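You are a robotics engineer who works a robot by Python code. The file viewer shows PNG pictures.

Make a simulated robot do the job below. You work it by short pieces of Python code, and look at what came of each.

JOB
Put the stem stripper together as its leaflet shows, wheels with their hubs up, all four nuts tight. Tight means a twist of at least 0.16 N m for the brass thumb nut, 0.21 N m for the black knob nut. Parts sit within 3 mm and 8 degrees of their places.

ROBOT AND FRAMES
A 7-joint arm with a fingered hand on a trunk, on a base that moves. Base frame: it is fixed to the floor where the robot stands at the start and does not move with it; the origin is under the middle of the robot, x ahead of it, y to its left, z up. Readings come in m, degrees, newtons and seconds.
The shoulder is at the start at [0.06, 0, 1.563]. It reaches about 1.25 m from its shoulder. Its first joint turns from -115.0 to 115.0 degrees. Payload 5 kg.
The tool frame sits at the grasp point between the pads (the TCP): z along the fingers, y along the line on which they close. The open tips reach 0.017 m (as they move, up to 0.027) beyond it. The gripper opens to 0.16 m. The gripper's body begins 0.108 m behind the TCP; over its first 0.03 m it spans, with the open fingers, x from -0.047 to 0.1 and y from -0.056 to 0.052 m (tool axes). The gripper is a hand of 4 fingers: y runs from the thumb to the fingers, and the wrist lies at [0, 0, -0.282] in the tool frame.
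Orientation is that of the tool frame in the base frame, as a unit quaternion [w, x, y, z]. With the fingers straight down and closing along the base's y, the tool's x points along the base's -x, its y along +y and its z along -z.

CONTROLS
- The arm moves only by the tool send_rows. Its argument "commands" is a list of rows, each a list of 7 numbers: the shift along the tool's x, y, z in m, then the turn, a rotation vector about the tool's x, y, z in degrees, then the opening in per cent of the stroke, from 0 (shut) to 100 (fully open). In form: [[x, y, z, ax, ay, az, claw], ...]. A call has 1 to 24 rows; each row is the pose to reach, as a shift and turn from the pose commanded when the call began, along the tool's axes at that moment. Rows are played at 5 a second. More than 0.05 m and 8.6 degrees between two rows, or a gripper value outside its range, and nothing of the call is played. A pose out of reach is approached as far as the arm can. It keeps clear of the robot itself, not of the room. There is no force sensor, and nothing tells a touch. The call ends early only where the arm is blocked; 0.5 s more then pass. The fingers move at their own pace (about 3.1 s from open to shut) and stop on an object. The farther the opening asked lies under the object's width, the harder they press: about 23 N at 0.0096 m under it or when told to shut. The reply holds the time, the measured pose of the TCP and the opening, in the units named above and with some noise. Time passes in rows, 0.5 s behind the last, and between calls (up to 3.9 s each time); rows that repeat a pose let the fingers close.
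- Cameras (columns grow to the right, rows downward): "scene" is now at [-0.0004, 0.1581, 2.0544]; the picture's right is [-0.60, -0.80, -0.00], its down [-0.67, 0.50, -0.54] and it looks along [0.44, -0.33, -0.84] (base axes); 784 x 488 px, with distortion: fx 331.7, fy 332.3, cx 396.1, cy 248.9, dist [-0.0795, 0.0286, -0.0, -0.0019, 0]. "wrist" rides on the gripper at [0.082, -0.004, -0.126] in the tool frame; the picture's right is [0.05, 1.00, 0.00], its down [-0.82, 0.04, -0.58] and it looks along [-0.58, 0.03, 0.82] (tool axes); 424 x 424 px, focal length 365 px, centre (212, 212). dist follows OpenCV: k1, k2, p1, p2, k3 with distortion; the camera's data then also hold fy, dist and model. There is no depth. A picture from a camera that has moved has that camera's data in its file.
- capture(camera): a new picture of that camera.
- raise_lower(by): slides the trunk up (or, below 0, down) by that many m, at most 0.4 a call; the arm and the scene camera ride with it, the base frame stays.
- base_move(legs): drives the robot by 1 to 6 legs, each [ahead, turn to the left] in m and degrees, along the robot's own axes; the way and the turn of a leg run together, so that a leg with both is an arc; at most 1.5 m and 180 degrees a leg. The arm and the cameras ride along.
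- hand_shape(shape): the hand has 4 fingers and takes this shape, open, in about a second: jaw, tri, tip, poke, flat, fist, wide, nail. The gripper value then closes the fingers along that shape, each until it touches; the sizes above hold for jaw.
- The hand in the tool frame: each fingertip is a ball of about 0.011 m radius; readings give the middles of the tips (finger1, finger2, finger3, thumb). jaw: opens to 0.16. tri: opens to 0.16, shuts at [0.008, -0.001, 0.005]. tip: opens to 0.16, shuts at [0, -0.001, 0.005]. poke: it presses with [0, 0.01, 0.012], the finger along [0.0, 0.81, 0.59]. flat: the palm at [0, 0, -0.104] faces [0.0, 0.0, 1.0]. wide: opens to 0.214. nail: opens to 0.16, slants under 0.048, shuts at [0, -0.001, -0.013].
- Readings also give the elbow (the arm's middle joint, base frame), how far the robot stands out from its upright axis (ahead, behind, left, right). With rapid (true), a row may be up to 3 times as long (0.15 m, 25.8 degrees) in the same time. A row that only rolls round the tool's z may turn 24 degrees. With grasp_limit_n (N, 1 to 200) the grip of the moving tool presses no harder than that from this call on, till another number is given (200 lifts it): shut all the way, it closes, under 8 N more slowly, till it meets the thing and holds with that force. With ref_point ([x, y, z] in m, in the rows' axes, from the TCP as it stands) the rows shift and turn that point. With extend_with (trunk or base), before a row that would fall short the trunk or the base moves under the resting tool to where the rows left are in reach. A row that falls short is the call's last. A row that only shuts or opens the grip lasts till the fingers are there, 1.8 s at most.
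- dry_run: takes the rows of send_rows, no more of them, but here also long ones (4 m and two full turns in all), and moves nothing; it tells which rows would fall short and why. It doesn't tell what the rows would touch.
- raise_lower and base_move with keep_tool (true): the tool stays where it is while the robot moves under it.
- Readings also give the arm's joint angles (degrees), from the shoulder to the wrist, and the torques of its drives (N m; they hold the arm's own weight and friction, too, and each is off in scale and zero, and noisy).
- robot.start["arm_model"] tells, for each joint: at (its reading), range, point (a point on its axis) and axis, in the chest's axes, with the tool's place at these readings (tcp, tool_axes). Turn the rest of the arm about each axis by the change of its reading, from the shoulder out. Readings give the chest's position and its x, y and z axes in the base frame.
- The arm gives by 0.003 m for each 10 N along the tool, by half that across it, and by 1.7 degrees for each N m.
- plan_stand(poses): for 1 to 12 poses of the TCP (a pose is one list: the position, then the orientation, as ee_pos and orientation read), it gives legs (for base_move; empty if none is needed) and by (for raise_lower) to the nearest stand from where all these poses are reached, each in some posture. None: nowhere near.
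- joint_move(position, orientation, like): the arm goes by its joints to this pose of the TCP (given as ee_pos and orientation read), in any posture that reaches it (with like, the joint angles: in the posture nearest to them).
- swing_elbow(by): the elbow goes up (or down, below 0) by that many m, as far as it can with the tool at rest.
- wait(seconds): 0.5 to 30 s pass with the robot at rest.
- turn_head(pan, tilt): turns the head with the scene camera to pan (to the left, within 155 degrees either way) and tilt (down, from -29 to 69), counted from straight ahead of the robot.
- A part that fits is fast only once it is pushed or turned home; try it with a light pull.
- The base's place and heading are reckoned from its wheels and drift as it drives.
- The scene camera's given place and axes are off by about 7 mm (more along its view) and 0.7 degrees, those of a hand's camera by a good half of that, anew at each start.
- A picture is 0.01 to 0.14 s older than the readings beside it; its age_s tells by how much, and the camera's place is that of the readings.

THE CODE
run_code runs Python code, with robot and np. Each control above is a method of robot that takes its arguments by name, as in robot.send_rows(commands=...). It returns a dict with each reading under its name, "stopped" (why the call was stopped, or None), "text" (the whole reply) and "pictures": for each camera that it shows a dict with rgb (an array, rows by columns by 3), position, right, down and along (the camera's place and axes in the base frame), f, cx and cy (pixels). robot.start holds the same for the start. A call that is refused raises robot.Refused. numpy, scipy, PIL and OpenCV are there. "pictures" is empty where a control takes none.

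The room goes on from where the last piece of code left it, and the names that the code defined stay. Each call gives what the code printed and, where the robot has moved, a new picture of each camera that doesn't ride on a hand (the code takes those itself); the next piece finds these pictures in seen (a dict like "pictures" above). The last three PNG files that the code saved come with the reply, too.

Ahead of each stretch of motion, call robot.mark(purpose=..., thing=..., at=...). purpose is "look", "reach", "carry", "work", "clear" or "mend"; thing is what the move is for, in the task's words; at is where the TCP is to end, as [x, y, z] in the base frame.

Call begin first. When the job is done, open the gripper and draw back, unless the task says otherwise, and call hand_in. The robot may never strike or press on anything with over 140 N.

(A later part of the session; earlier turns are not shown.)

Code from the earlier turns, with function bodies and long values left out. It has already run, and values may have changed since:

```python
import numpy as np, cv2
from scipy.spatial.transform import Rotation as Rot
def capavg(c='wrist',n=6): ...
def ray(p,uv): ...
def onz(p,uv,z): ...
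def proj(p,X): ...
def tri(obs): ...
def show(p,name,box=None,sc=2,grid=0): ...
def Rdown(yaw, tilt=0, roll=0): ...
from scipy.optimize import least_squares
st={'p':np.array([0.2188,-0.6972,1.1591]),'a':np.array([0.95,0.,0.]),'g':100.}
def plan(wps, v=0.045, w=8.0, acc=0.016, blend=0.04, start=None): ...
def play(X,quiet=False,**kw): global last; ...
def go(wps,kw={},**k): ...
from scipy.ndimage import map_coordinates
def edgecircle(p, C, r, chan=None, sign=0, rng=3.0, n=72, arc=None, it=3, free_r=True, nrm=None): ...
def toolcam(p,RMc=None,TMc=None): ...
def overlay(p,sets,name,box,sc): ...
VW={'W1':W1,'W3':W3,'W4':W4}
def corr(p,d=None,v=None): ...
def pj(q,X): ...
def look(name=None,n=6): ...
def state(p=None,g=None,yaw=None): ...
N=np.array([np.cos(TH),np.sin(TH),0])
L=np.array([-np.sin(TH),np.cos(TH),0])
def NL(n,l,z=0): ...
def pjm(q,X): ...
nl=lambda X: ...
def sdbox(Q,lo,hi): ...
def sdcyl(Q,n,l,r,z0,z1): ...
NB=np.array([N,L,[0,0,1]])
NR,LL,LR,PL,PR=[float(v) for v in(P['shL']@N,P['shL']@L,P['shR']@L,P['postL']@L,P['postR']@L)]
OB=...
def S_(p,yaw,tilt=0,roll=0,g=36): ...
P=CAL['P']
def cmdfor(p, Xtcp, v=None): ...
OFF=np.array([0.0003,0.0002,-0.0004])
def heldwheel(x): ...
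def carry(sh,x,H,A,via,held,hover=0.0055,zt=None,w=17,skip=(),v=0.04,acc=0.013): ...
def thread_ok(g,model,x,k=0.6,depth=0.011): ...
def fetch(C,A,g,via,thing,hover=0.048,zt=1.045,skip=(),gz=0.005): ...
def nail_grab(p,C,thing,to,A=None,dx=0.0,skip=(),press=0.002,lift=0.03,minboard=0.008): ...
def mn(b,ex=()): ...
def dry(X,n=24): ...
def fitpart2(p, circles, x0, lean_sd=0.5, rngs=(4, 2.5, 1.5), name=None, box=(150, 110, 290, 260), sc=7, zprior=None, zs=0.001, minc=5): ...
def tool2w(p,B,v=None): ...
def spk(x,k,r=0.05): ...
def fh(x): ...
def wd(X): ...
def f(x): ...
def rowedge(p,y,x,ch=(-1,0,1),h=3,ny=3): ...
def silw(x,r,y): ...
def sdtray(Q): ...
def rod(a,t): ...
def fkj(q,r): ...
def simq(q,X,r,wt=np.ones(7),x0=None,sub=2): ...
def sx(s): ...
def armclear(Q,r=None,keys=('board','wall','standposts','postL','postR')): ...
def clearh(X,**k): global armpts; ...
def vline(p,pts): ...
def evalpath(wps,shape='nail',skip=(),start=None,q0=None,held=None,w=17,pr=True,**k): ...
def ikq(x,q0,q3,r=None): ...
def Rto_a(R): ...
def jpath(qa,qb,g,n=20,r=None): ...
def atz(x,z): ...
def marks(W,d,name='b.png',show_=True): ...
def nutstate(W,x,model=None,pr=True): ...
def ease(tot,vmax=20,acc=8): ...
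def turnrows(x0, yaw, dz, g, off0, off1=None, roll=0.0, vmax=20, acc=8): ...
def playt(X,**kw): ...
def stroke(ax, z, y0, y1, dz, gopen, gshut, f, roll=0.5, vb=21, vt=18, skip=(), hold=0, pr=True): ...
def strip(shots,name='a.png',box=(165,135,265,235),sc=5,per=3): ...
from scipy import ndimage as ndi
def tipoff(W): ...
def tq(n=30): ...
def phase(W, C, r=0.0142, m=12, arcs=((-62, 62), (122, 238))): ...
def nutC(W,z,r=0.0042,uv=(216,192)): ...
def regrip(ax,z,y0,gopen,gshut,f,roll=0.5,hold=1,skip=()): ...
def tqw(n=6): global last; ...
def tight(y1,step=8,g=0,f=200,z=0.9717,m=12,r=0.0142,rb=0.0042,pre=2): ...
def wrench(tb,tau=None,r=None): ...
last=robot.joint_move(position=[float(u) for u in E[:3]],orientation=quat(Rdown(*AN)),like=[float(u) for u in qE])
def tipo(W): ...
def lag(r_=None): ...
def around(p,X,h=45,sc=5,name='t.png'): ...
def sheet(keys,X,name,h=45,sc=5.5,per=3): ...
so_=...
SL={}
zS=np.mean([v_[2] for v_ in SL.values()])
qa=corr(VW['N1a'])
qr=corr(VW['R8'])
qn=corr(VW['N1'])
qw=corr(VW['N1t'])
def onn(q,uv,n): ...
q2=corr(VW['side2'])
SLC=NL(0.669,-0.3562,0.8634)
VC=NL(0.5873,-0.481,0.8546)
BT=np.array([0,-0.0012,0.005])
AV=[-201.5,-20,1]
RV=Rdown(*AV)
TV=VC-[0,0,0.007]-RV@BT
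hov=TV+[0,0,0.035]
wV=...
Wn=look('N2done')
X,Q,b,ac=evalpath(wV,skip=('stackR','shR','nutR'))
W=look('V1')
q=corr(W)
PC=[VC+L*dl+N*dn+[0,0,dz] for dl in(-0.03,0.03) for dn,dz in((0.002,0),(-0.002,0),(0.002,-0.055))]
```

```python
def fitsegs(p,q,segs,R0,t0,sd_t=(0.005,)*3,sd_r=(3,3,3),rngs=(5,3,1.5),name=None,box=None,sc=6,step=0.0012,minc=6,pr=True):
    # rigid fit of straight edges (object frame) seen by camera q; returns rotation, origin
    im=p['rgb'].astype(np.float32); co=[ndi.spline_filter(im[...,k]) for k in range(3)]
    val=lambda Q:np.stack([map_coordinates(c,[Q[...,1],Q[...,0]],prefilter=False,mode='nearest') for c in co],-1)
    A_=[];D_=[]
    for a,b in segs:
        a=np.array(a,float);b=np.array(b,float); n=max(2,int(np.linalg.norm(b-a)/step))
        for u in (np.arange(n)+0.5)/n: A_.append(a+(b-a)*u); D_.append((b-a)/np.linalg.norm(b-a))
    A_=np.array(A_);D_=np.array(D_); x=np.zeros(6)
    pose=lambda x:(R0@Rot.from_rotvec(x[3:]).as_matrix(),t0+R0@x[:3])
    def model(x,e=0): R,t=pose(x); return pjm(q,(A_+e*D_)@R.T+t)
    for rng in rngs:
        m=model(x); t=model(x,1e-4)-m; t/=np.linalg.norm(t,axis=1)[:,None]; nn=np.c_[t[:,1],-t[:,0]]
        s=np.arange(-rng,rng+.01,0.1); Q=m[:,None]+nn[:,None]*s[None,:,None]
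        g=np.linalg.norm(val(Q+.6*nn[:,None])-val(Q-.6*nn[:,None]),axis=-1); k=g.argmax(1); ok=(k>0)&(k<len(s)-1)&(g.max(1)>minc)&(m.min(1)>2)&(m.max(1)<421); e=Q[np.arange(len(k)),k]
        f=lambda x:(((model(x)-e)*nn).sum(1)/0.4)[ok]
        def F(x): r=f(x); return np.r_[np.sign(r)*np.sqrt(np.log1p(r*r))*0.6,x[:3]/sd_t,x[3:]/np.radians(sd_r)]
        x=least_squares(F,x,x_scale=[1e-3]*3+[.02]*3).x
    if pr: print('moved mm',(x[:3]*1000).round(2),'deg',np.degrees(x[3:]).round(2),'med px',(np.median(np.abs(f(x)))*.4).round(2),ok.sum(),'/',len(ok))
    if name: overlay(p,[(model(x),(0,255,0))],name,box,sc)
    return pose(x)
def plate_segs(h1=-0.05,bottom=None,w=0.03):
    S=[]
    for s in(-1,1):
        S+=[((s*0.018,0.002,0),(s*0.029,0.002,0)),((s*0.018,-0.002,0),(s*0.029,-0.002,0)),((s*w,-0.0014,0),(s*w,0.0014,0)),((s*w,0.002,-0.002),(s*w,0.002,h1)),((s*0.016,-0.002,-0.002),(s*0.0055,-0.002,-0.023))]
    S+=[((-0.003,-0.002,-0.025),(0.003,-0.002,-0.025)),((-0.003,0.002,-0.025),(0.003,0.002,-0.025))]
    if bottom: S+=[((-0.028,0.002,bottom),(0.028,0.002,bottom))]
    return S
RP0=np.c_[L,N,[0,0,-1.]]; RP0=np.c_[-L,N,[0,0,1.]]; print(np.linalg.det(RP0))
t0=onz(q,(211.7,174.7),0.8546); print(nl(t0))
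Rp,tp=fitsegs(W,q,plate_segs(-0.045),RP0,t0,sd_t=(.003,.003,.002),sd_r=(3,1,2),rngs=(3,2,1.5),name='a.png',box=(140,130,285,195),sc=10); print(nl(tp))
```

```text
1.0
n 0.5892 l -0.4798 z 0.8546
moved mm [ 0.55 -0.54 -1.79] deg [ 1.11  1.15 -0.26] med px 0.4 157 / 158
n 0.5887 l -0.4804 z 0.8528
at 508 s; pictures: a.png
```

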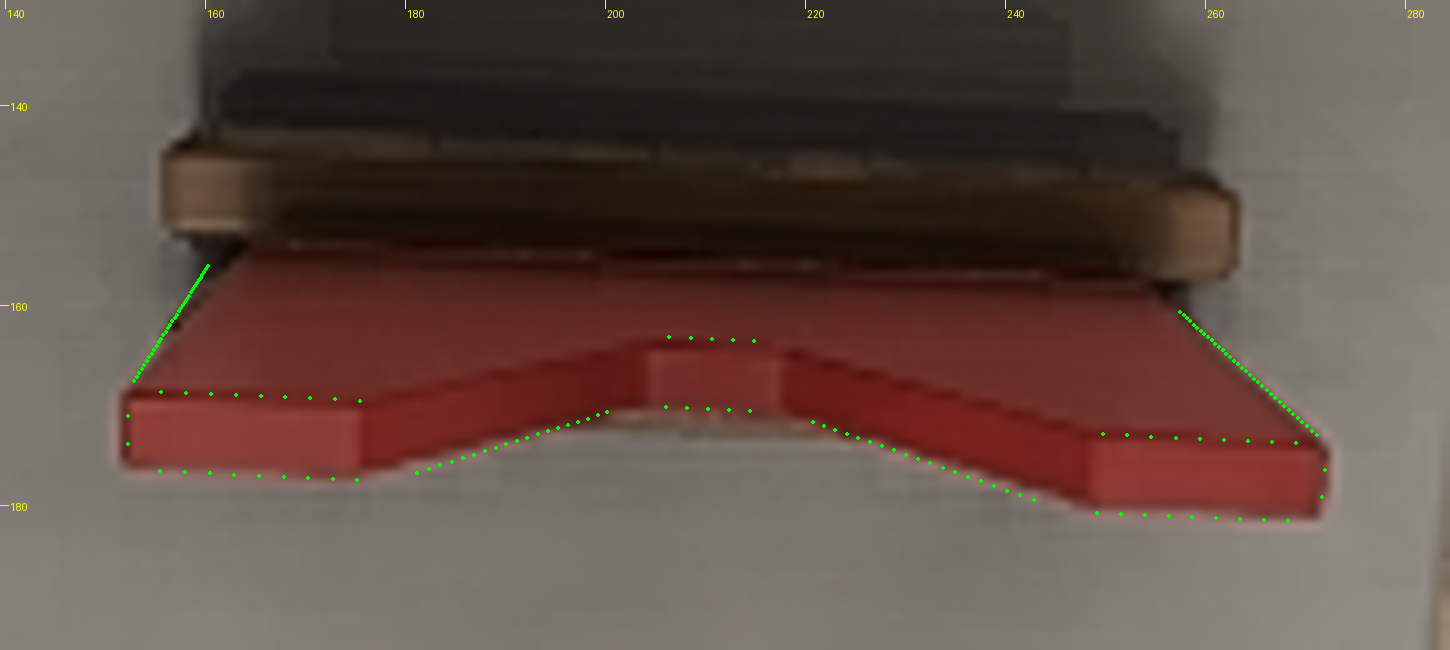

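```python
VC=NL(0.5889,-0.4801,0.8543); T=VC-[0,0,0.007]-0.0004*N-RV@BT; tg=cmdfor(W,T); print(nl(T),nl(tg))
X=plan([dict(p=tg+[0,0,0.018],b=0.008),dict(p=tg,v=0.008)],v=0.02,acc=0.01)
r=play(np.vstack([X,[S_(tg,*AV,48)]*6]),grasp_limit_n=8); print(r['fingertips']); W0=look('V2'); show(W0,'w.png',(100,120,330,260),6,10)
```

```text
n 0.5868 l -0.4812 z 0.8520 n 0.5861 l -0.4819 z 0.8522
t 511.4 pos [0.3684, -0.6637, 0.852] err mm [ 0.1 -0.3 -0.2] w 0.0553 q [60.1, 60.4, 28.9, 126.5, 29.2, -13.8, -7.9] stop None
[[0.0302, 0.1, 0.0031], [-0.0001, 0.0373, 0.0057], [-0.0299, 0.0971, 0.0029], [-0.0007, -0.0398, 0.0041]]
at 511 s; pictures: scene, w.png
```

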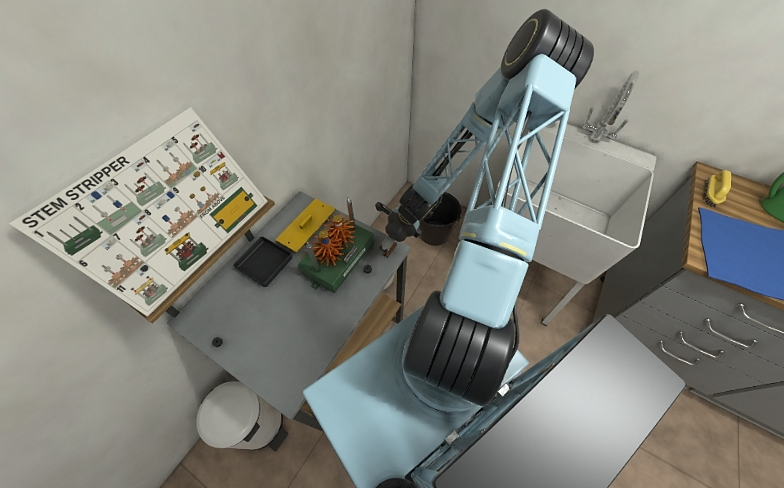

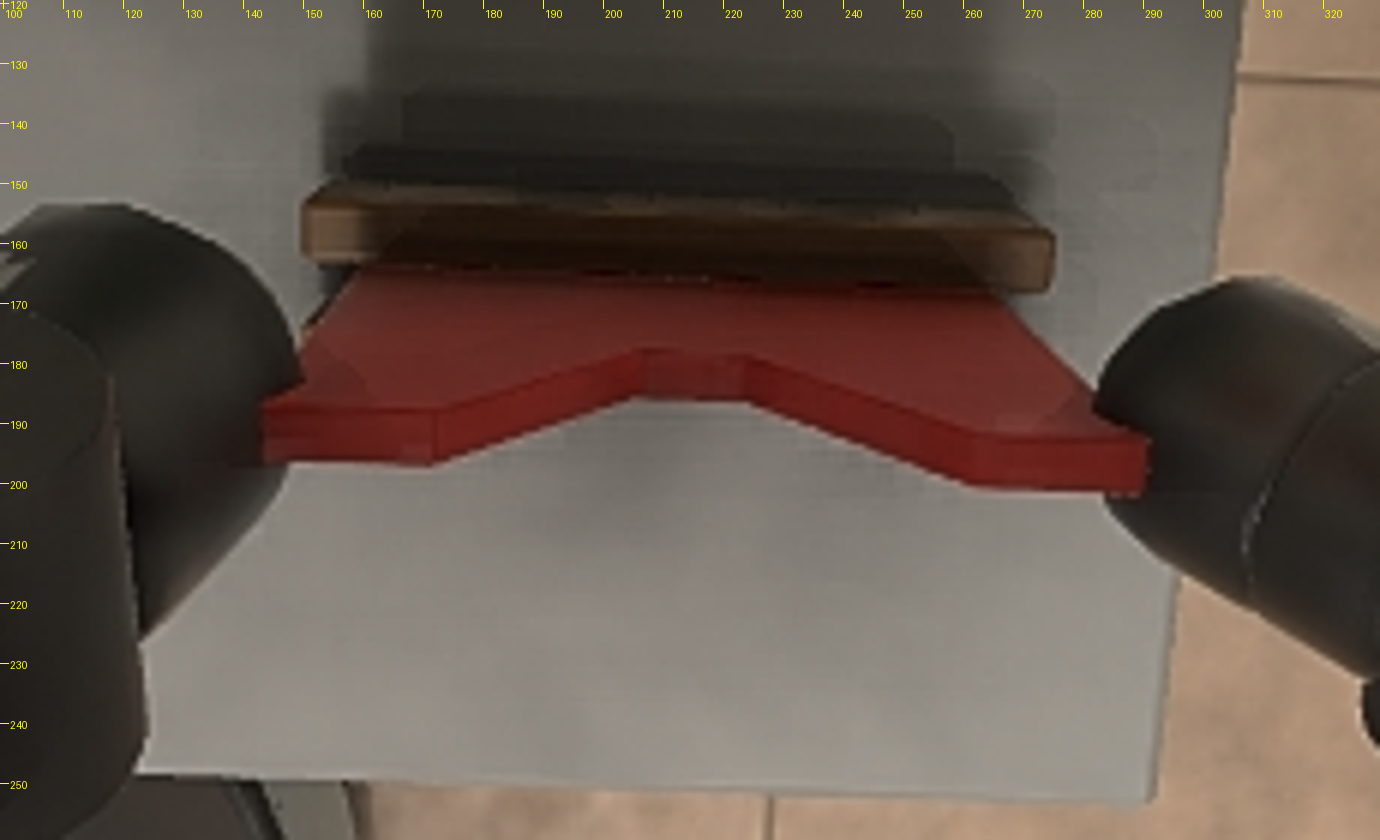

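```python
robot.mark(purpose='carry',thing='red V-plate',at=[float(u) for u in (np.r_[SLC[:2],0.9066]-RV@BT)])
r=go([dict(d=[0,0,0.022],v=0.006,b=0.003),dict(d=[0,0,0.025],v=0.015)]); print(r['fingertips']); W=look('V3'); show(W,'w.png',(100,120,330,260),6,10)
```

```text
t 513.0 pos [0.3694, -0.6629, 0.8996] err mm [1.1 0.5 0.4] w 0.0553 q [59.2, 53.8, 28.8, 128.9, 31.3, -10.1, -6.7] stop None
[[0.0301, 0.0989, 0.0033], [-0.0001, 0.0373, 0.0057], [-0.0312, 0.0955, 0.0039], [-0.0007, -0.0398, 0.0041]]
at 513 s; pictures: scene, w.png
```

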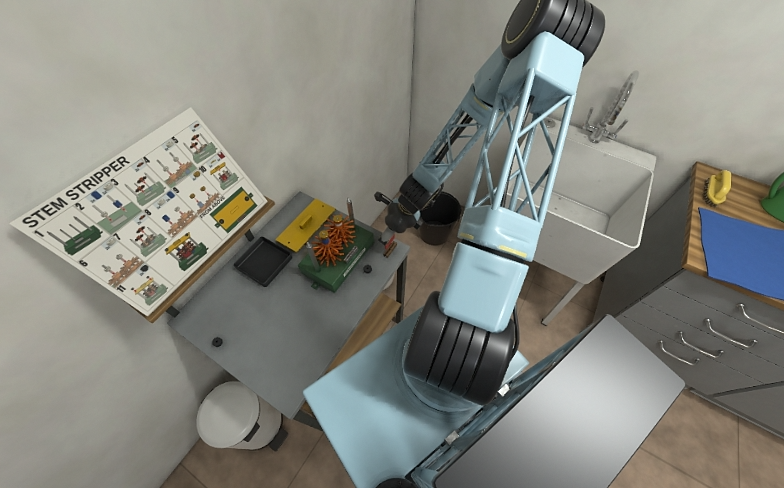

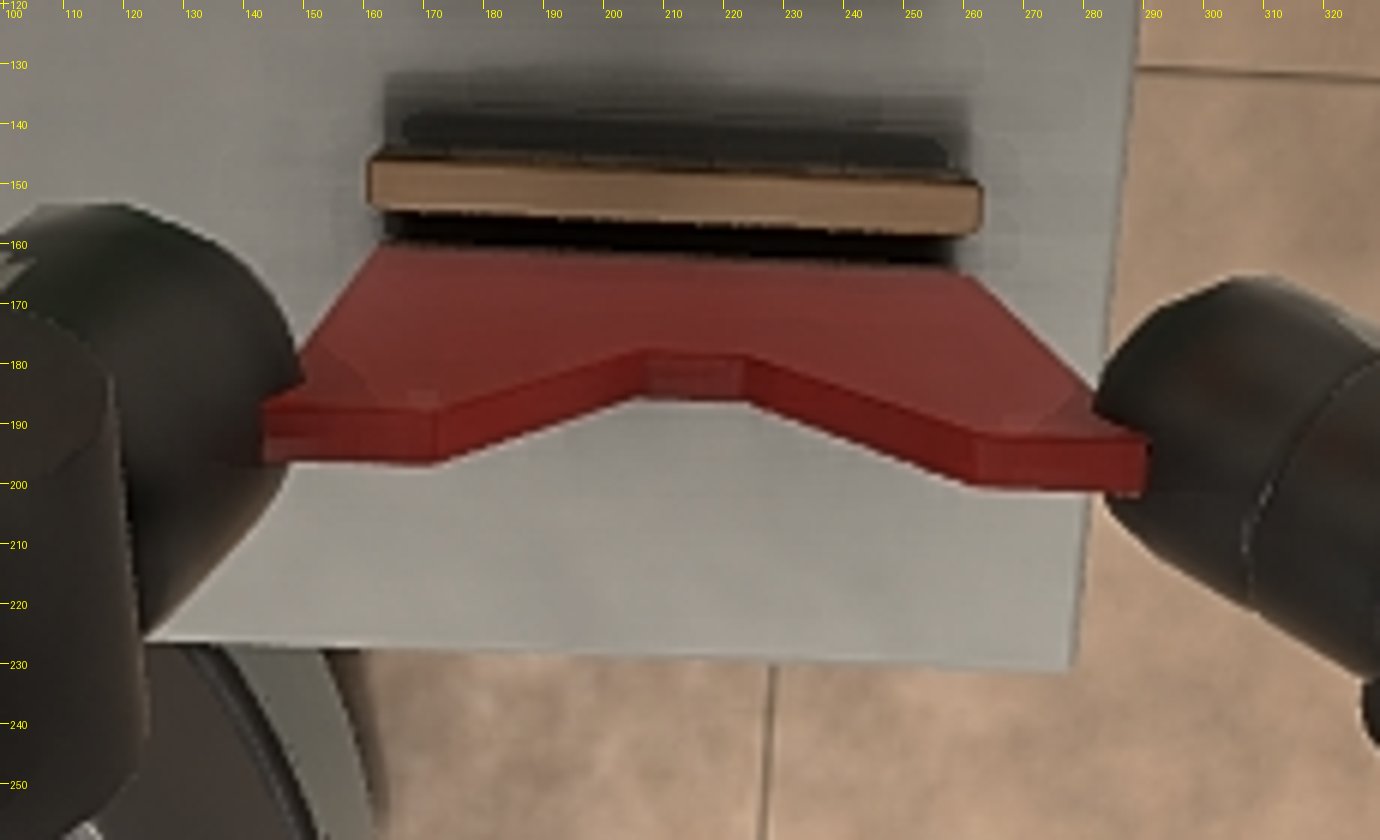

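```python
OB.pop('vplate',None); tc=corr(toolcam(W))
def pfit(cs,R0,t0,fix=None):
    def f(x):
        R=R0@Rot.from_rotvec(x[3:6]).as_matrix(); t=t0+x[:3]; H,th,nd=x[6:9] if fix is None else fix
        pts={'tb':(0.03,th/2,0),'tf':(0.03,-th/2,0),'bb':(0.03,th/2,-H),'nb':(0.004,th/2,-nd),'nf':(0.004,-th/2,-nd)}
        return np.concatenate([(pj(tc,R@(np.array(pts[k])*[s,1,1])+t)-uv)/(0.8 if k[0]=='n' else 0.35) for (k,s),uv in cs.items()]+[[(x[6]-0.0735)/0.001,(x[7]-0.004)/0.0003,(x[8]-0.025)/0.0007]])
    so=least_squares(f,[0]*6+[0.0735,0.004,0.025],x_scale=[1e-3]*3+[.02]*3+[1e-3]*3); x=so.x; print('dims',(x[6:]*1000).round(2),'res',np.abs(so.fun).max().round(1))
    return R0@Rot.from_rotvec(x[3:6]).as_matrix(),t0+x[:3],x[6:]
cs={('tb',-1):(143.3,187.0),('tb',1):(290.4,192.6),('tf',-1):(143.3,195.7),('tf',1):(289.6,201.8),('bb',-1):(162.5,159.6),('bb',1):(260.5,164.0),('nb',-1):(206.3,177.7),('nb',1):(223.3,178.3),('nf',-1):(205.8,185.7),('nf',1):(223.2,186.3)}
Rh,th_,dims=pfit(cs,RV.T@RP0,BT+RV.T@[0,0,0.007]); HP=dims[0]
print('top in hand',(th_*1000).round(1),'world lean',Rot.from_matrix(RP0.T@st['R']@Rh).as_rotvec(degrees=True).round(2),'bottom z at pick',tool2w(W0,th_+Rh@[0,0,-HP]))
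Rw=RP0@Rh.T; A=Rto_a(Rw); A[0]-=360*(A[0]>0); print(A)
Bh=th_+Rh@[0,0,-HP]; t=SLC+[0,0,0.005]-Rw@Bh-OFF; print(nl(t))
held=np.array([np.r_[th_+Rh@[u,0,h],0.002] for u in np.linspace(-.028,.028,8) for h in np.linspace(-0.002,-HP+0.002,9)])
wps=[dict(p=NL(0.60,-0.44,0.945),b=0.04),dict(p=t-0.02*N+[0,0,0.02]-0.01*L,yaw=A[0],tilt=A[1],roll=A[2],b=0.02),dict(p=t+[0,0,0.008],v=0.015,b=0.005),dict(p=t,v=0.006)]
X,Q,b,ac=evalpath(wps,held=held,w=55,v=0.03,acc=0.011)
```

```text
dims [75.33  3.81 24.9 ] res 1.8
top in hand [ 0.6 -0.1 -0.4] world lean [1.12 0.12 0.19] bottom z at pick [ 0.3709 -0.6632  0.7778]
[-201.6726  -18.8794    1.1217]
n 0.6684 l -0.3566 z 0.9435
10 q [ 44.  48.  33. 135.  43. -17.   1.] q4max 136.0 {'base': (29, 'held', 9), 'slot': (5, 'held', 9), 'postR': (25, 'f1', 9), 'stackL': (12, 'th', 9), 'stackR': (3, 'f2', 9), 'vhold': (29, 'held', 0)} arm {}
at 513 s; pictures: none, as the robot has not moved
```

```python
play(X); W=look('V4'); q=corr(W)
RIM=[SLC+L*dl+N*dn for dl in(-0.033,0.033) for dn in(-0.0055,0.0055)]
overlay(W,[(proj(q,RIM+[P['shL'],P['shR']]),(0,255,0))],'w.png',(0,0,424,424),2.4); overlay(W,[(proj(q,RIM),(0,255,0))],'a.png',(135,125,295,215),9)
```

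```text
t 515.5 pos [0.4924, -0.5771, 0.9429] err mm [ 1.5 -0.1 -0.6] w 0.0553 q [44.0, 48.3, 33.1, 134.5, 43.1, -16.9, 0.4] stop None
at 516 s; pictures: scene, w.png, a.png
```

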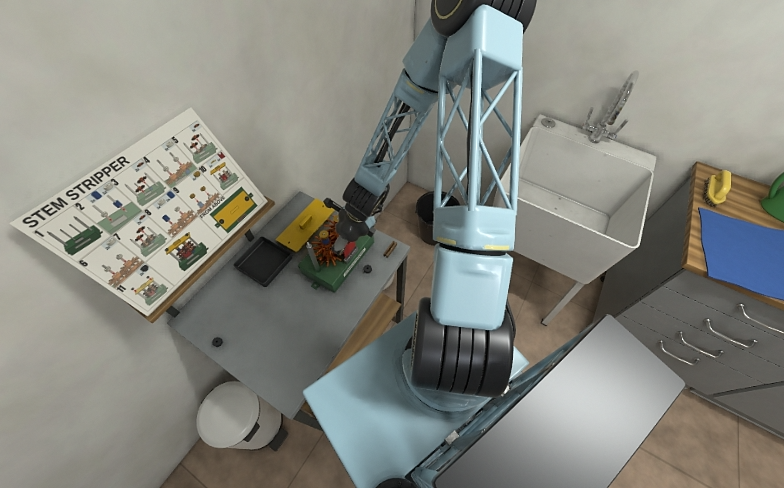

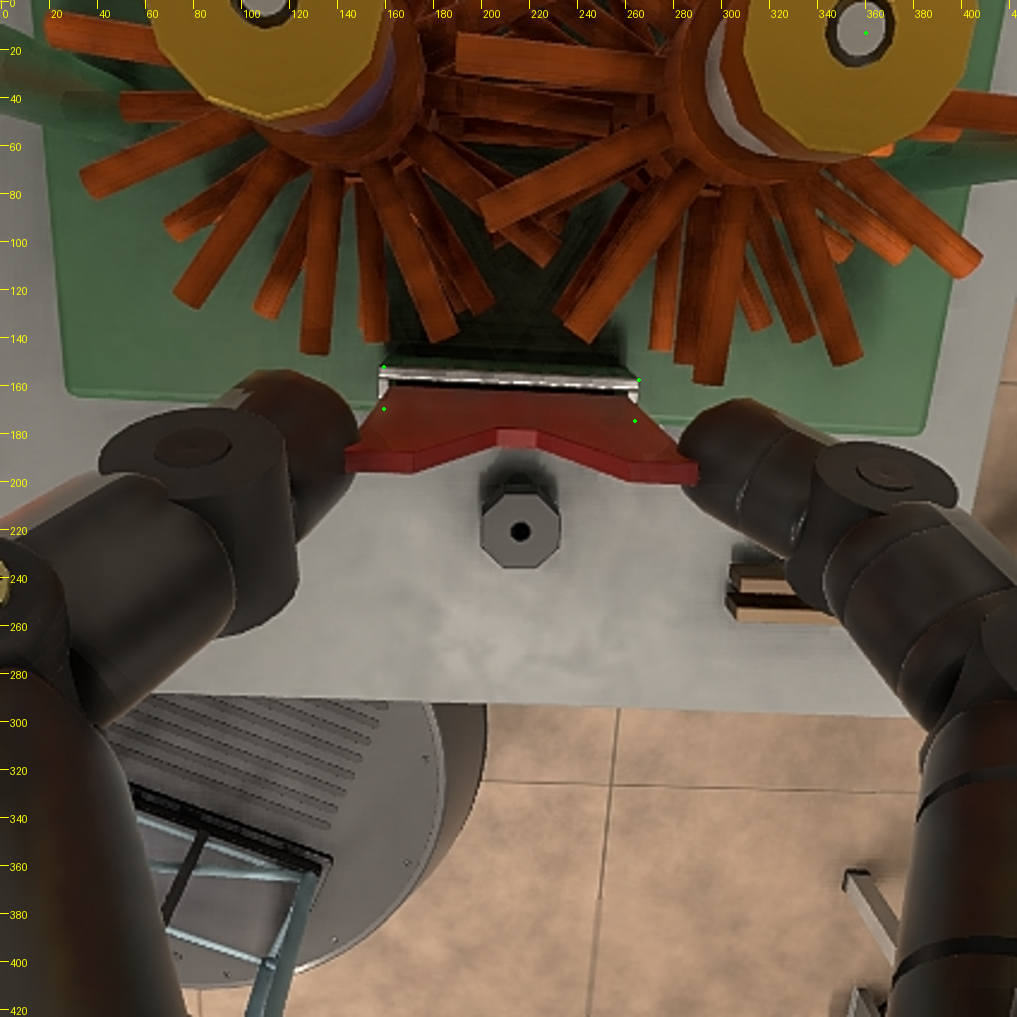

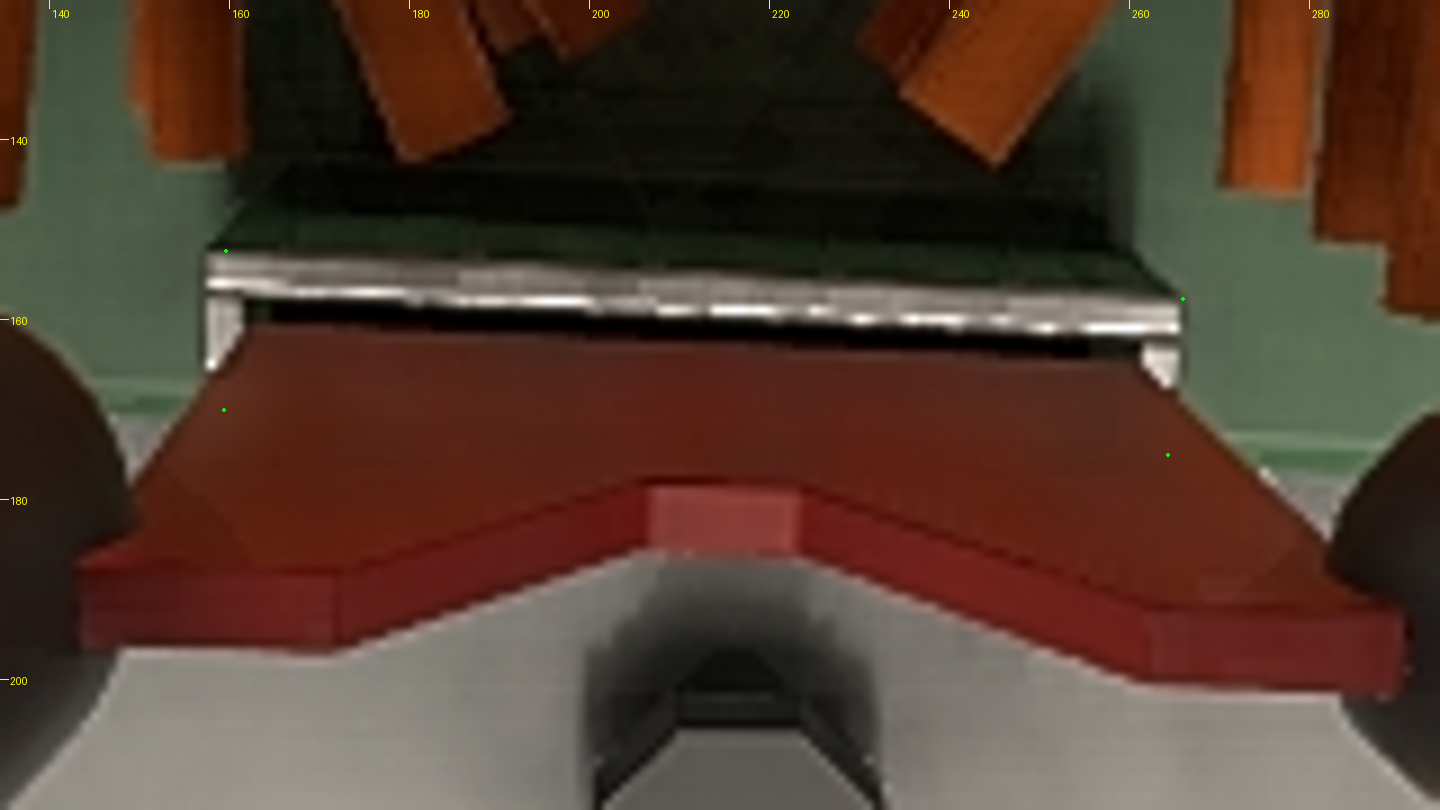

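```python
zb=tool2w(W,th_+Rh@[0,0,-0.0735])[2]; print('bottom z',zb)
so2=[onz(q,uv,0.8634) for uv in[(157.6,152.3),(265.6,157.6)]]; si=[onz(q,uv,0.8634) for uv in[(161.7,157.5),(261.4,162.2)]]; pb=[onz(q,uv,zb) for uv in[(162.2,160.3),(260.9,164.8)]]
for nm,v_ in(('outer',so2),('inner',si),('plate',pb)): print(nm,[nl(u) for u in v_],round(np.linalg.norm(v_[0]-v_[1])*1000,1))
gn=(np.mean(si,0)-np.mean(pb,0))@N; gl=(np.mean(so2+si,0)-np.mean(pb,0))@L; print('back gap mm',gn*1000,'along',gl*1000)
print(W['rgb'][152:166,205:218].mean(1).round().T)
```

```text
bottom z 0.8715845141865143
outer ['n 0.6745 l -0.3220 z 0.8634', 'n 0.6745 l -0.3890 z 0.8634'] 67.0
inner ['n 0.6714 l -0.3245 z 0.8634', 'n 0.6715 l -0.3866 z 0.8634'] 62.1
plate ['n 0.6709 l -0.3256 z 0.8716', 'n 0.6711 l -0.3850 z 0.8716'] 59.4
back gap mm 0.43681759098024536 along -0.21139359930435428
[[ 24.  26.  27.  76. 132. 128. 138. 197.  37.   2.  16.  75.  78.  81.]
 [ 31.  32.  27.  70. 123. 119. 130. 190.  32.   0.   1.  41.  35.  33.]
 [ 18.  19.  15.  60. 114. 111. 121. 184.  27.   0.   1.  35.  26.  24.]]
at 516 s; pictures: none, as the robot has not moved
```

```python
tb4=np.array(last['joint torques'])
r=go([dict(d=-0.0002*N-0.0002*L+[0,0,-0.005],v=0.003,b=0.001),dict(d=[0,0,-0.008],v=0.0025)]); W2=look('V5'); print(wrench(tb4).round(1))
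show(np.vstack([W['rgb'][130:210,135:295],W2['rgb'][130:210,135:295]]),'a.png',None,7)
```

```text
t 517.0 pos [0.4912, -0.5758, 0.9293] err mm [ 0.6  1.3 -1.2] w 0.0546 q [44.5, 50.6, 33.6, 134.1, 41.9, -18.8, 1.1] stop None
[0.2 0.2 0.4]
at 517 s; pictures: scene, a.png
```

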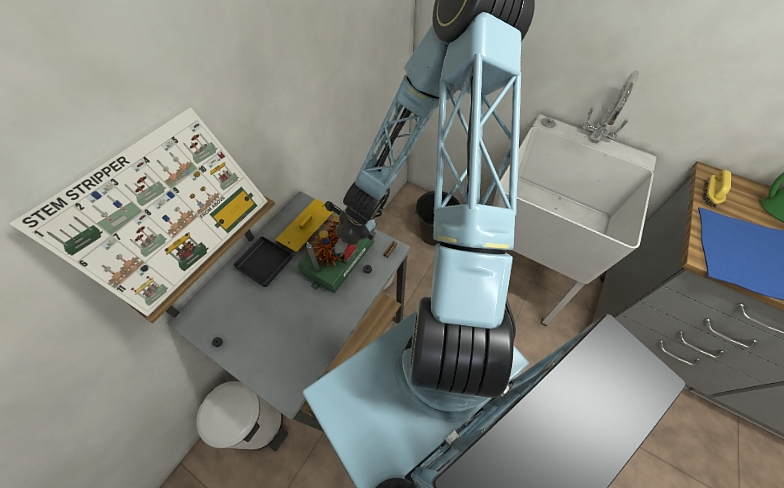

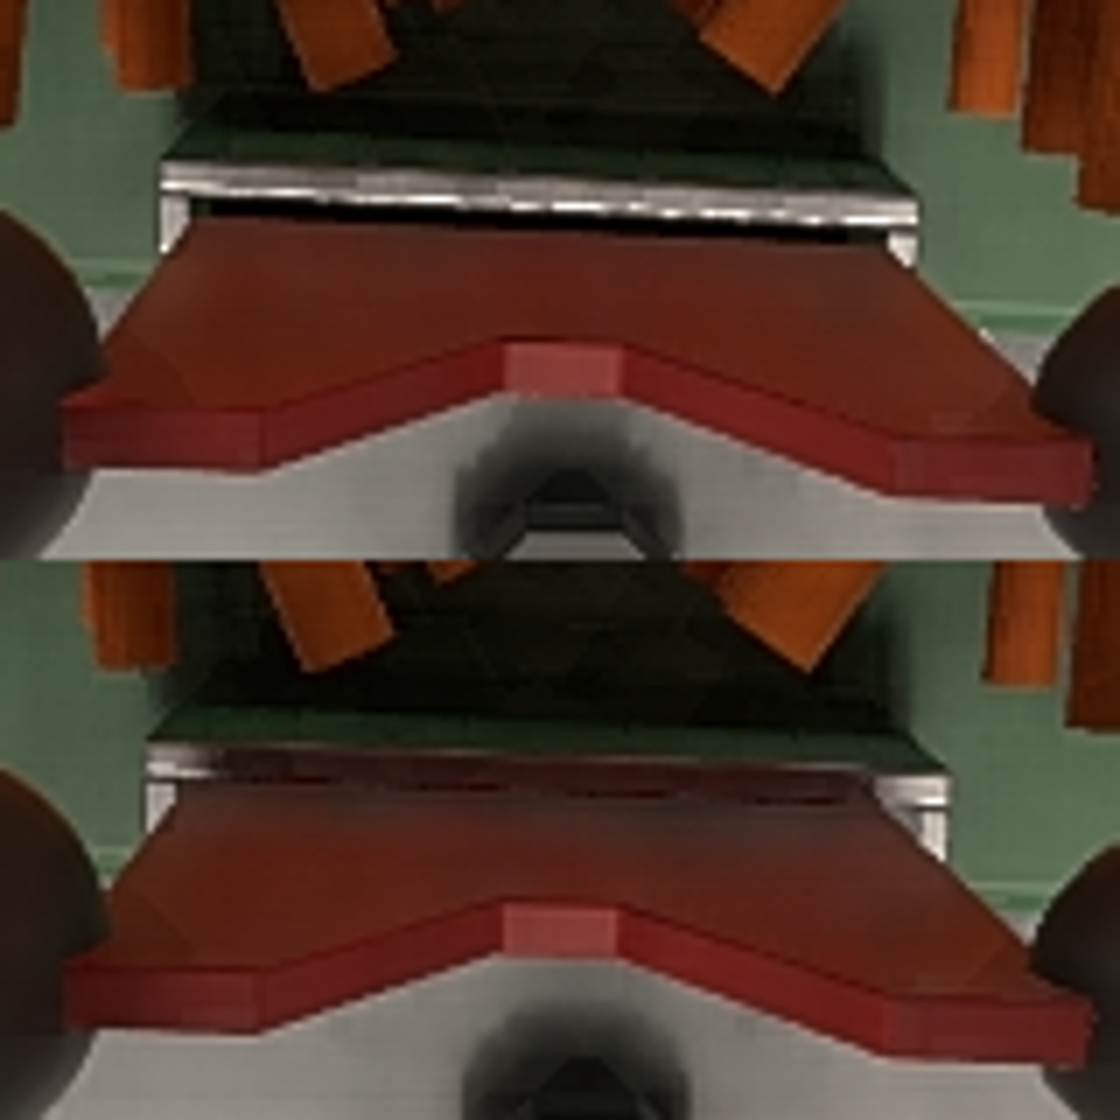

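```python
r=go([dict(d=[0,0,-0.013],v=0.006,b=0.001),dict(d=[0,0,-0.0065],v=0.002)]); W3=look('V6'); print(wrench(tb4).round(1),'world',(st['R']@wrench(tb4)).round(1),r['fingertips'], 'bottom z if unshifted',tool2w(W3,th_+Rh@[0,0,-0.0735])[2])
show(np.vstack([W2['rgb'][130:215,120:310],W3['rgb'][130:215,120:310]]),'a.png',None,6.5); show(W3,'w.png',None,2,20)
```

```text
t 518.3 pos [0.4914, -0.5765, 0.9114] err mm [0.8 0.6 0.4] w 0.0545 q [44.9, 53.5, 33.6, 133.4, 40.1, -20.7, 1.5] stop None
[-1.7  0.3 -3.5] world [-2.6  0.8  2.7] [[0.0301, 0.0989, 0.0033], [-0.0001, 0.0373, 0.0057], [-0.0312, 0.0955, 0.0039], [-0.0007, -0.0398, 0.0041]] bottom z if unshifted 0.8376946814862384
at 518 s; pictures: scene, a.png, w.png
```

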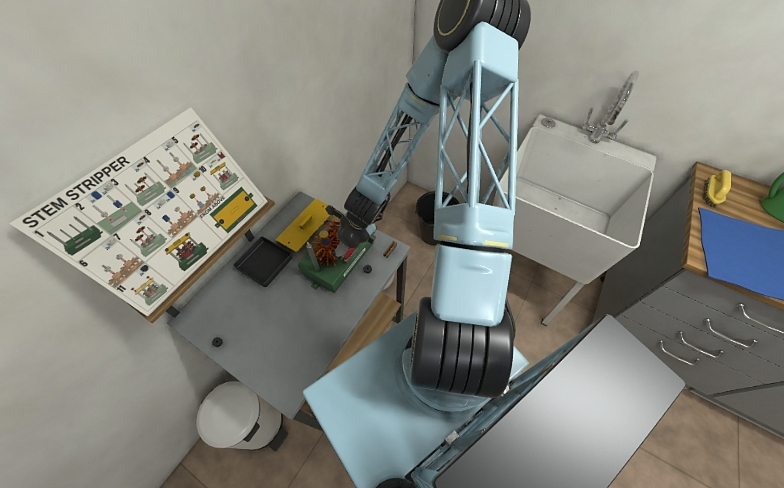

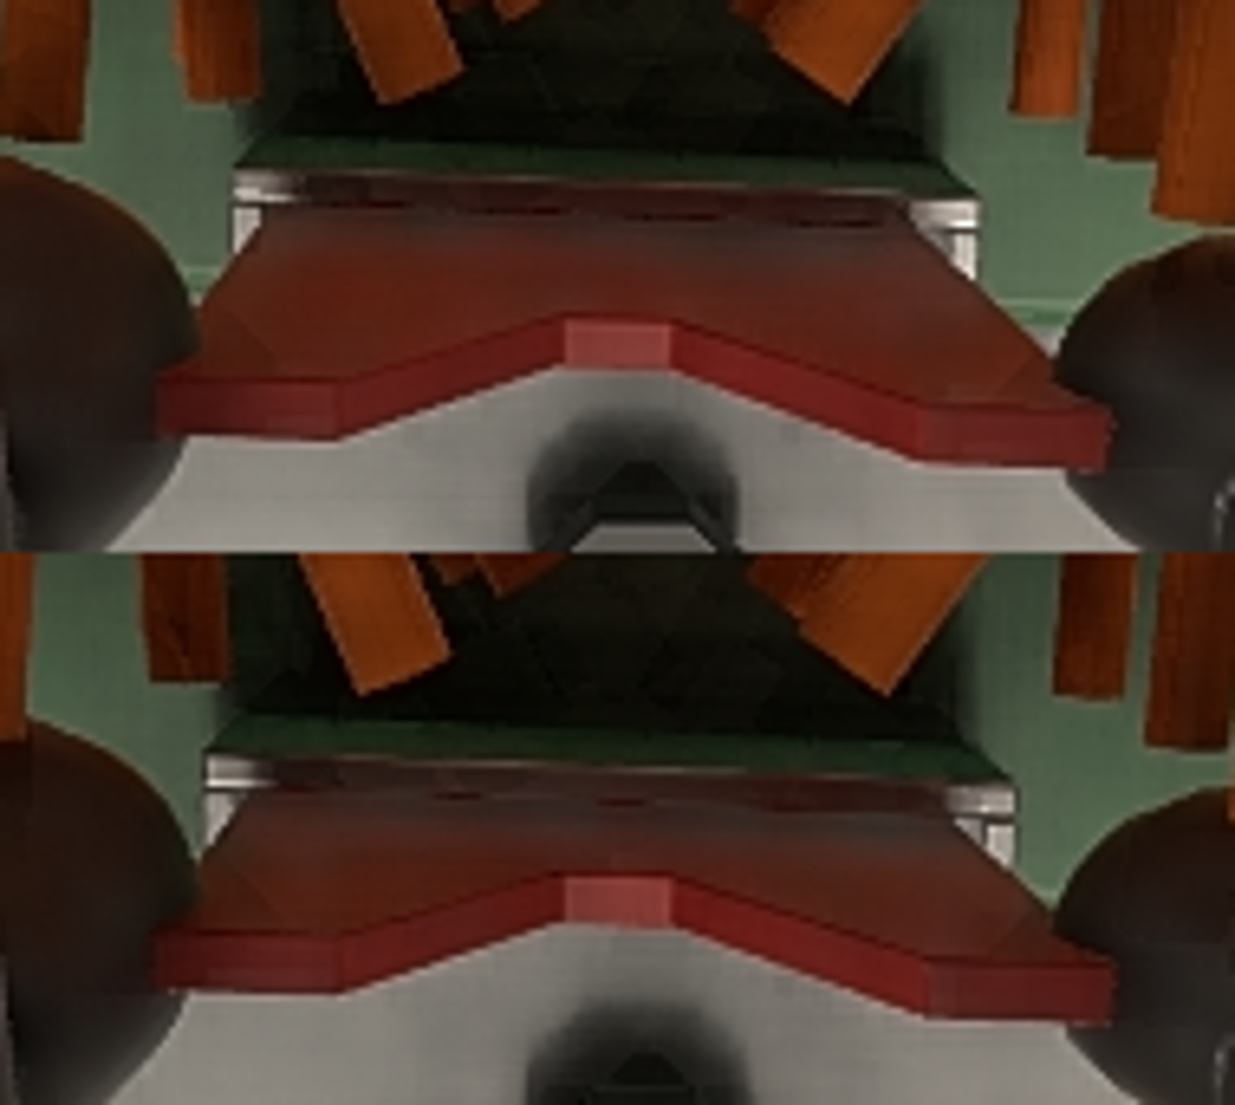

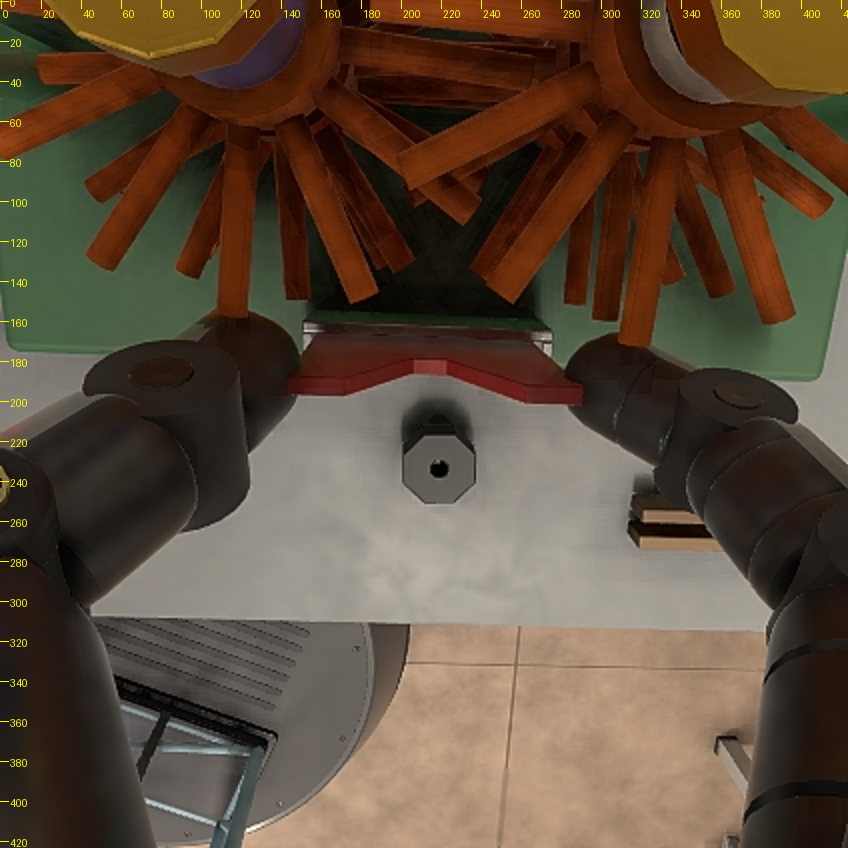

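```python
tb5=np.array(last['joint torques'])
r=go([dict(d=[0,0,-0.0025],v=0.0015)]); W4=look('V7'); print('world',(st['R']@wrench(tb5)).round(1),r['fingertips'])
def relh(W):
    q=corr(W); im=W['rgb']; segs=[((s*0.0335,0.001,0),(s*0.0335,0.005,0)) for s in(-1,1)]+[((-0.03,0.0055,0),(0.03,0.0055,0))]
    Rs,ts=fitsegs(W,q,segs,RP0,SLC,sd_t=(.003,.003,.005),sd_r=(.2,.2,.5),rngs=(4,2,1.2),step=0.0005,pr=False)
    S=[s_ for s_ in plate_segs() if s_[0][2]==0 and s_[1][2]==0]+plate_segs()[-2:]+[((s*0.016,-0.002,-0.002),(s*0.0055,-0.002,-0.023)) for s in(-1,1)]
    Rp,tp=fitsegs(W,q,S,RP0,tool2w(W,th_),sd_t=(.003,.003,.005),sd_r=(1,1,1),rngs=(3,2,1.2),step=0.0005,pr=False); return ((tp-ts)@NB.T*1000).round(1)
print([relh(w_) for w_ in(W2,W3,W4)])
show(np.vstack([W3['rgb'][130:215,120:310],W4['rgb'][130:215,120:310]]),'a.png',None,6.5)
```

```text
t 519.0 pos [0.4908, -0.577, 0.9109] err mm [0.2 0.1 2.4] w 0.0546 q [45.1, 53.7, 33.6, 133.4, 39.8, -20.8, 1.5] stop None
world [-1.   0.3 -2.5] [[0.0301, 0.0989, 0.0033], [-0.0001, 0.0373, 0.0057], [-0.0312, 0.0955, 0.0039], [-0.0007, -0.0398, 0.0041]]
[array([ 0.5,  0.5, 68.8]), array([ 0.5,  0.3, 51.7]), array([-0.6,  0.5, 53. ])]
at 519 s; pictures: scene, a.png
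```

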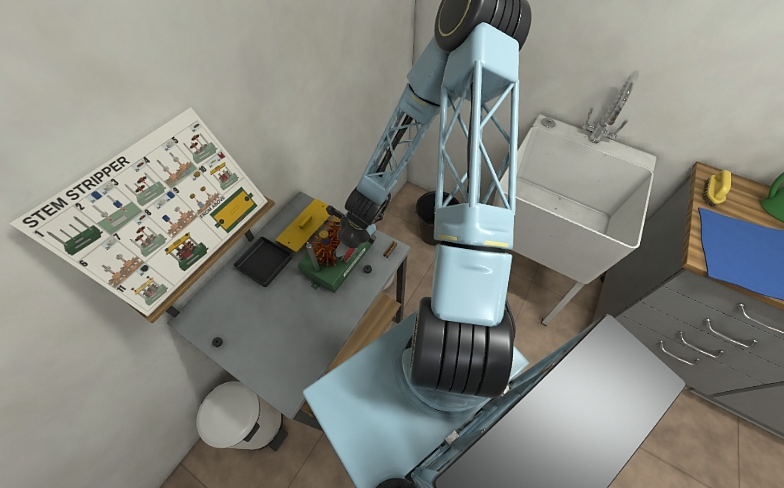

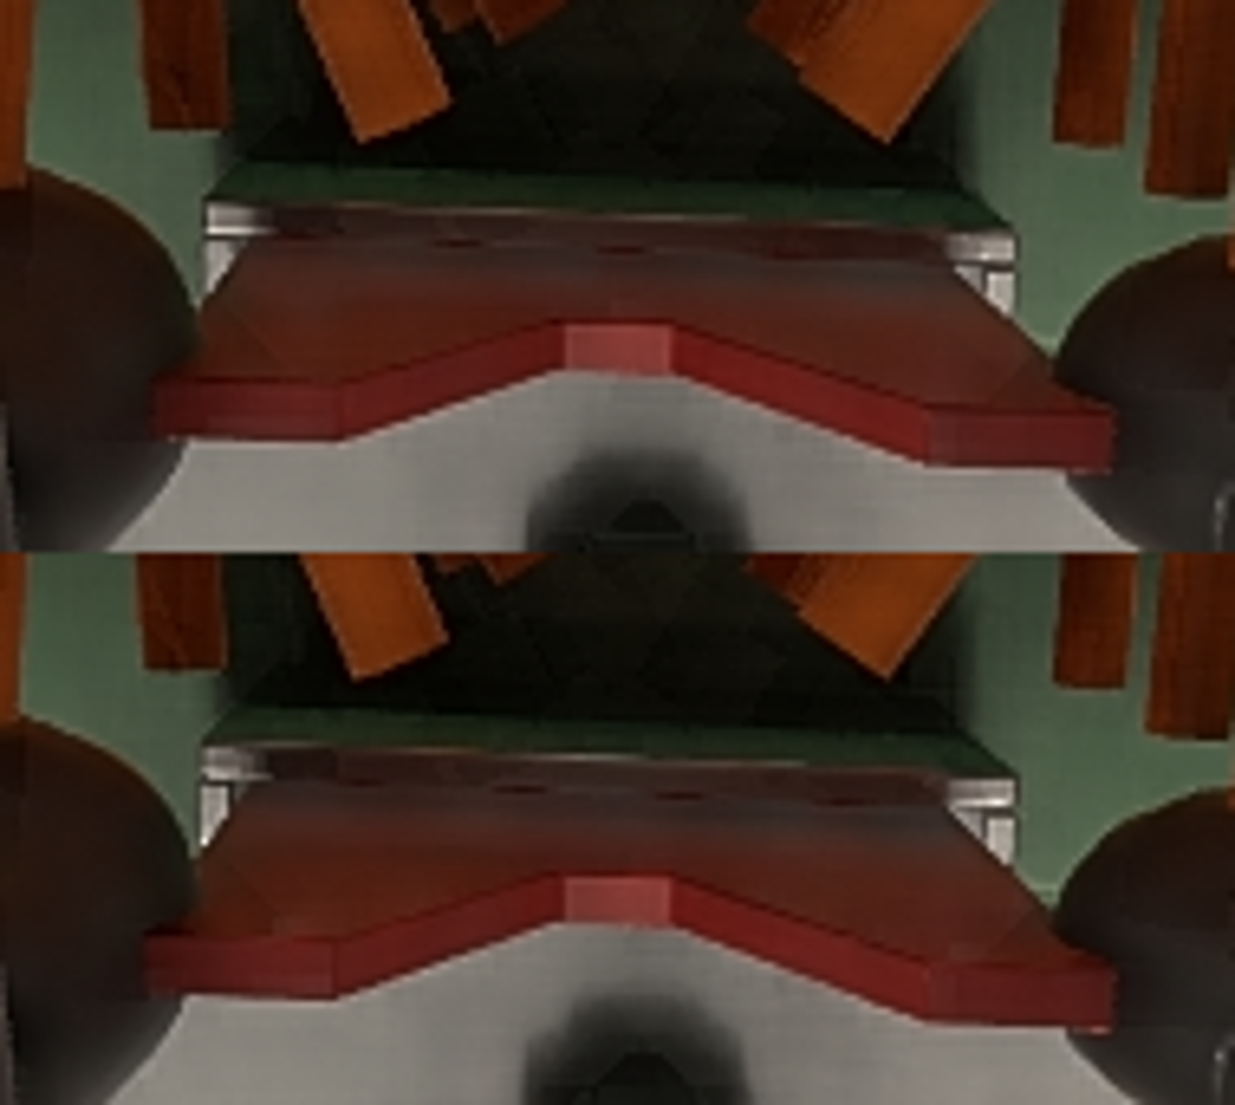

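```python
OB['vplate']=lambda Q:sdbox(Q,[0.667,-0.3865,0.84],[0.671,-0.326,0.916])
XH=NL(0.922,-0.406,0.815); sheet(['W2e','R8','N1p','N2p','W3','N1a'],XH,'a.png',h=55,sc=4.6)
hl={'W2e':(411.8,16.5),'N1p':(257,235.8),'N2p':(371.3,191),'W1':(233.4,319.3),'V0':None}
ho=[(corr(VW[k]),edgecircle(corr(VW[k]),onz(corr(VW[k]),uv,0.799),0.0039,sign=1,rng=2)['uv']) for k,uv in hl.items() if uv]; X_,e_=tri(ho); print('left hole',nl(X_),np.round(np.array(e_)*1000,1),[nl(onz(q_,uv,0.799)) for q_,uv in ho]); print(nl(P['covR']))
```

```text
left hole n 0.9224 l -0.3037 z 0.8000 [0.9 0.8 0.8 0.6] ['n 0.9220 l -0.3037 z 0.7990', 'n 0.9242 l -0.3039 z 0.7990', 'n 0.9240 l -0.3029 z 0.7990', 'n 0.9227 l -0.3032 z 0.7990']
n 0.9227 l -0.5094 z 0.7993
at 519 s; pictures: a.png
```

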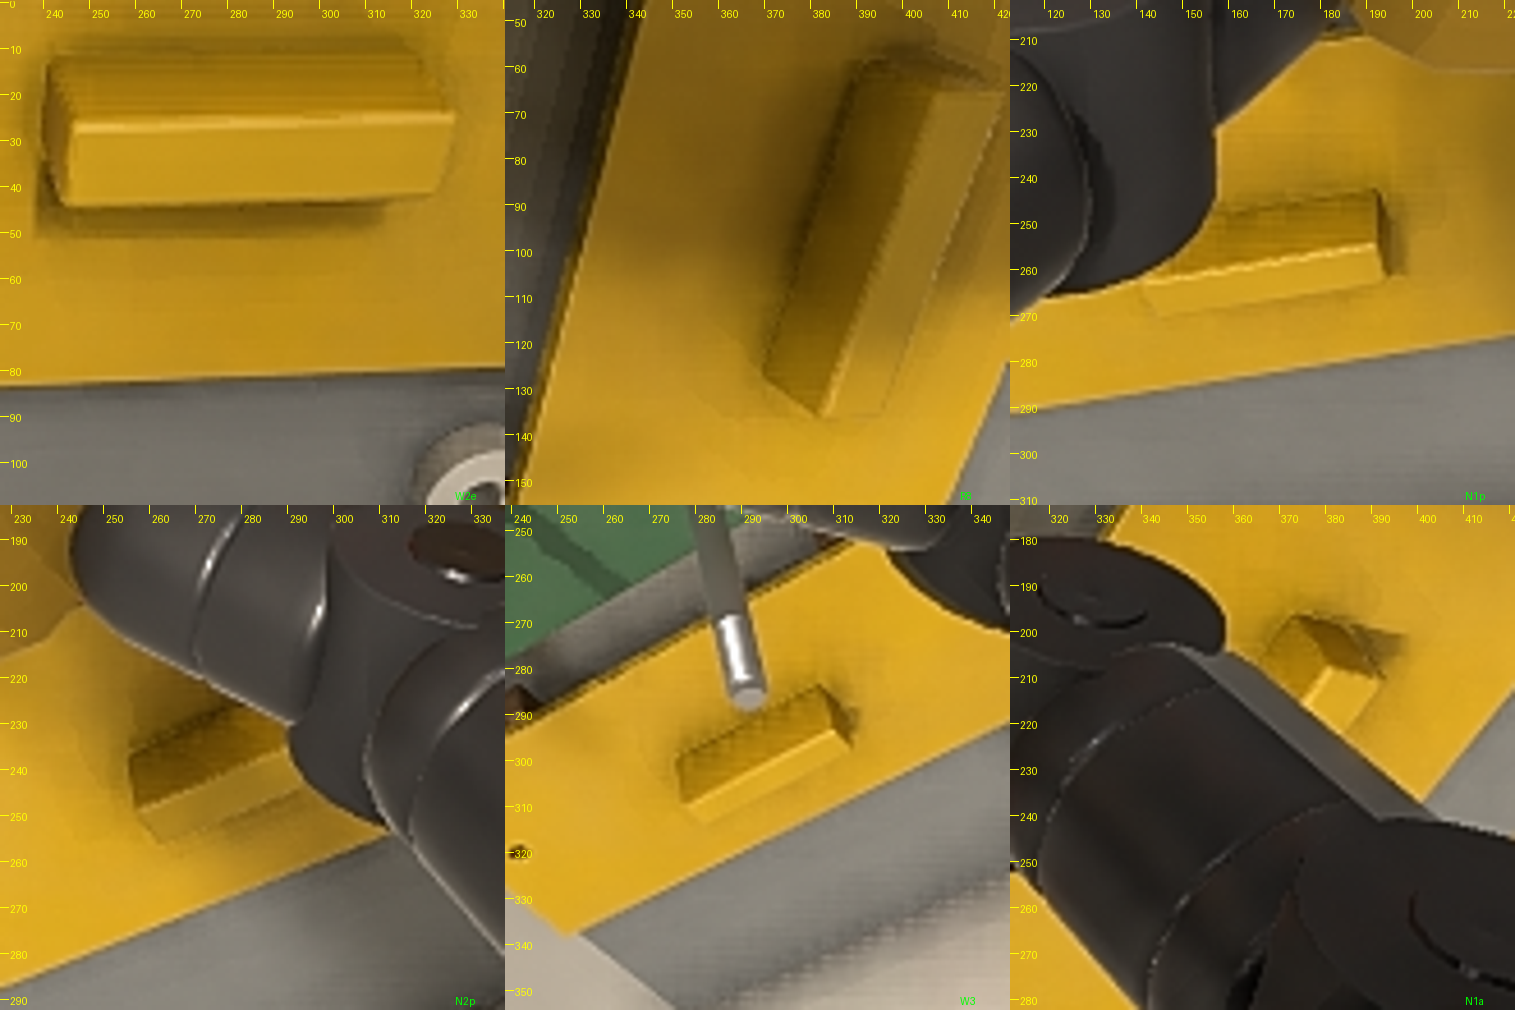

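```python
W=look('V8'); show(W,'a.png',sc=2)
S=capavg('scene',6); show(S,'b.png',sc=2)
print(last['head pan, tilt'],last['joint angles'])
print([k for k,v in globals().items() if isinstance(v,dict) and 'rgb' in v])
import os; print(os.getcwd(),os.listdir('.'))
```

```text
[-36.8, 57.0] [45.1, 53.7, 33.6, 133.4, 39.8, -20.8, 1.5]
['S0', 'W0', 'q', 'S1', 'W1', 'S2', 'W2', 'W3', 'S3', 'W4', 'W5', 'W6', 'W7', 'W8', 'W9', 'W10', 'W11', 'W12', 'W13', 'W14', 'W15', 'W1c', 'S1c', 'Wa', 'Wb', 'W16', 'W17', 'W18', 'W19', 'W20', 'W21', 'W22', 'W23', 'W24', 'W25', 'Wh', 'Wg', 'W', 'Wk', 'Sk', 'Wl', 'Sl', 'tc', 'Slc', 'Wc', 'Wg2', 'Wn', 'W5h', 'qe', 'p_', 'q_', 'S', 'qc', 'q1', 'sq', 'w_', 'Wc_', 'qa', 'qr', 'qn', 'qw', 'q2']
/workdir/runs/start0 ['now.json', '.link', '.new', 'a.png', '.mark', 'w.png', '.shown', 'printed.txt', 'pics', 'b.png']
at 519 s; pictures: a.png, b.png
```

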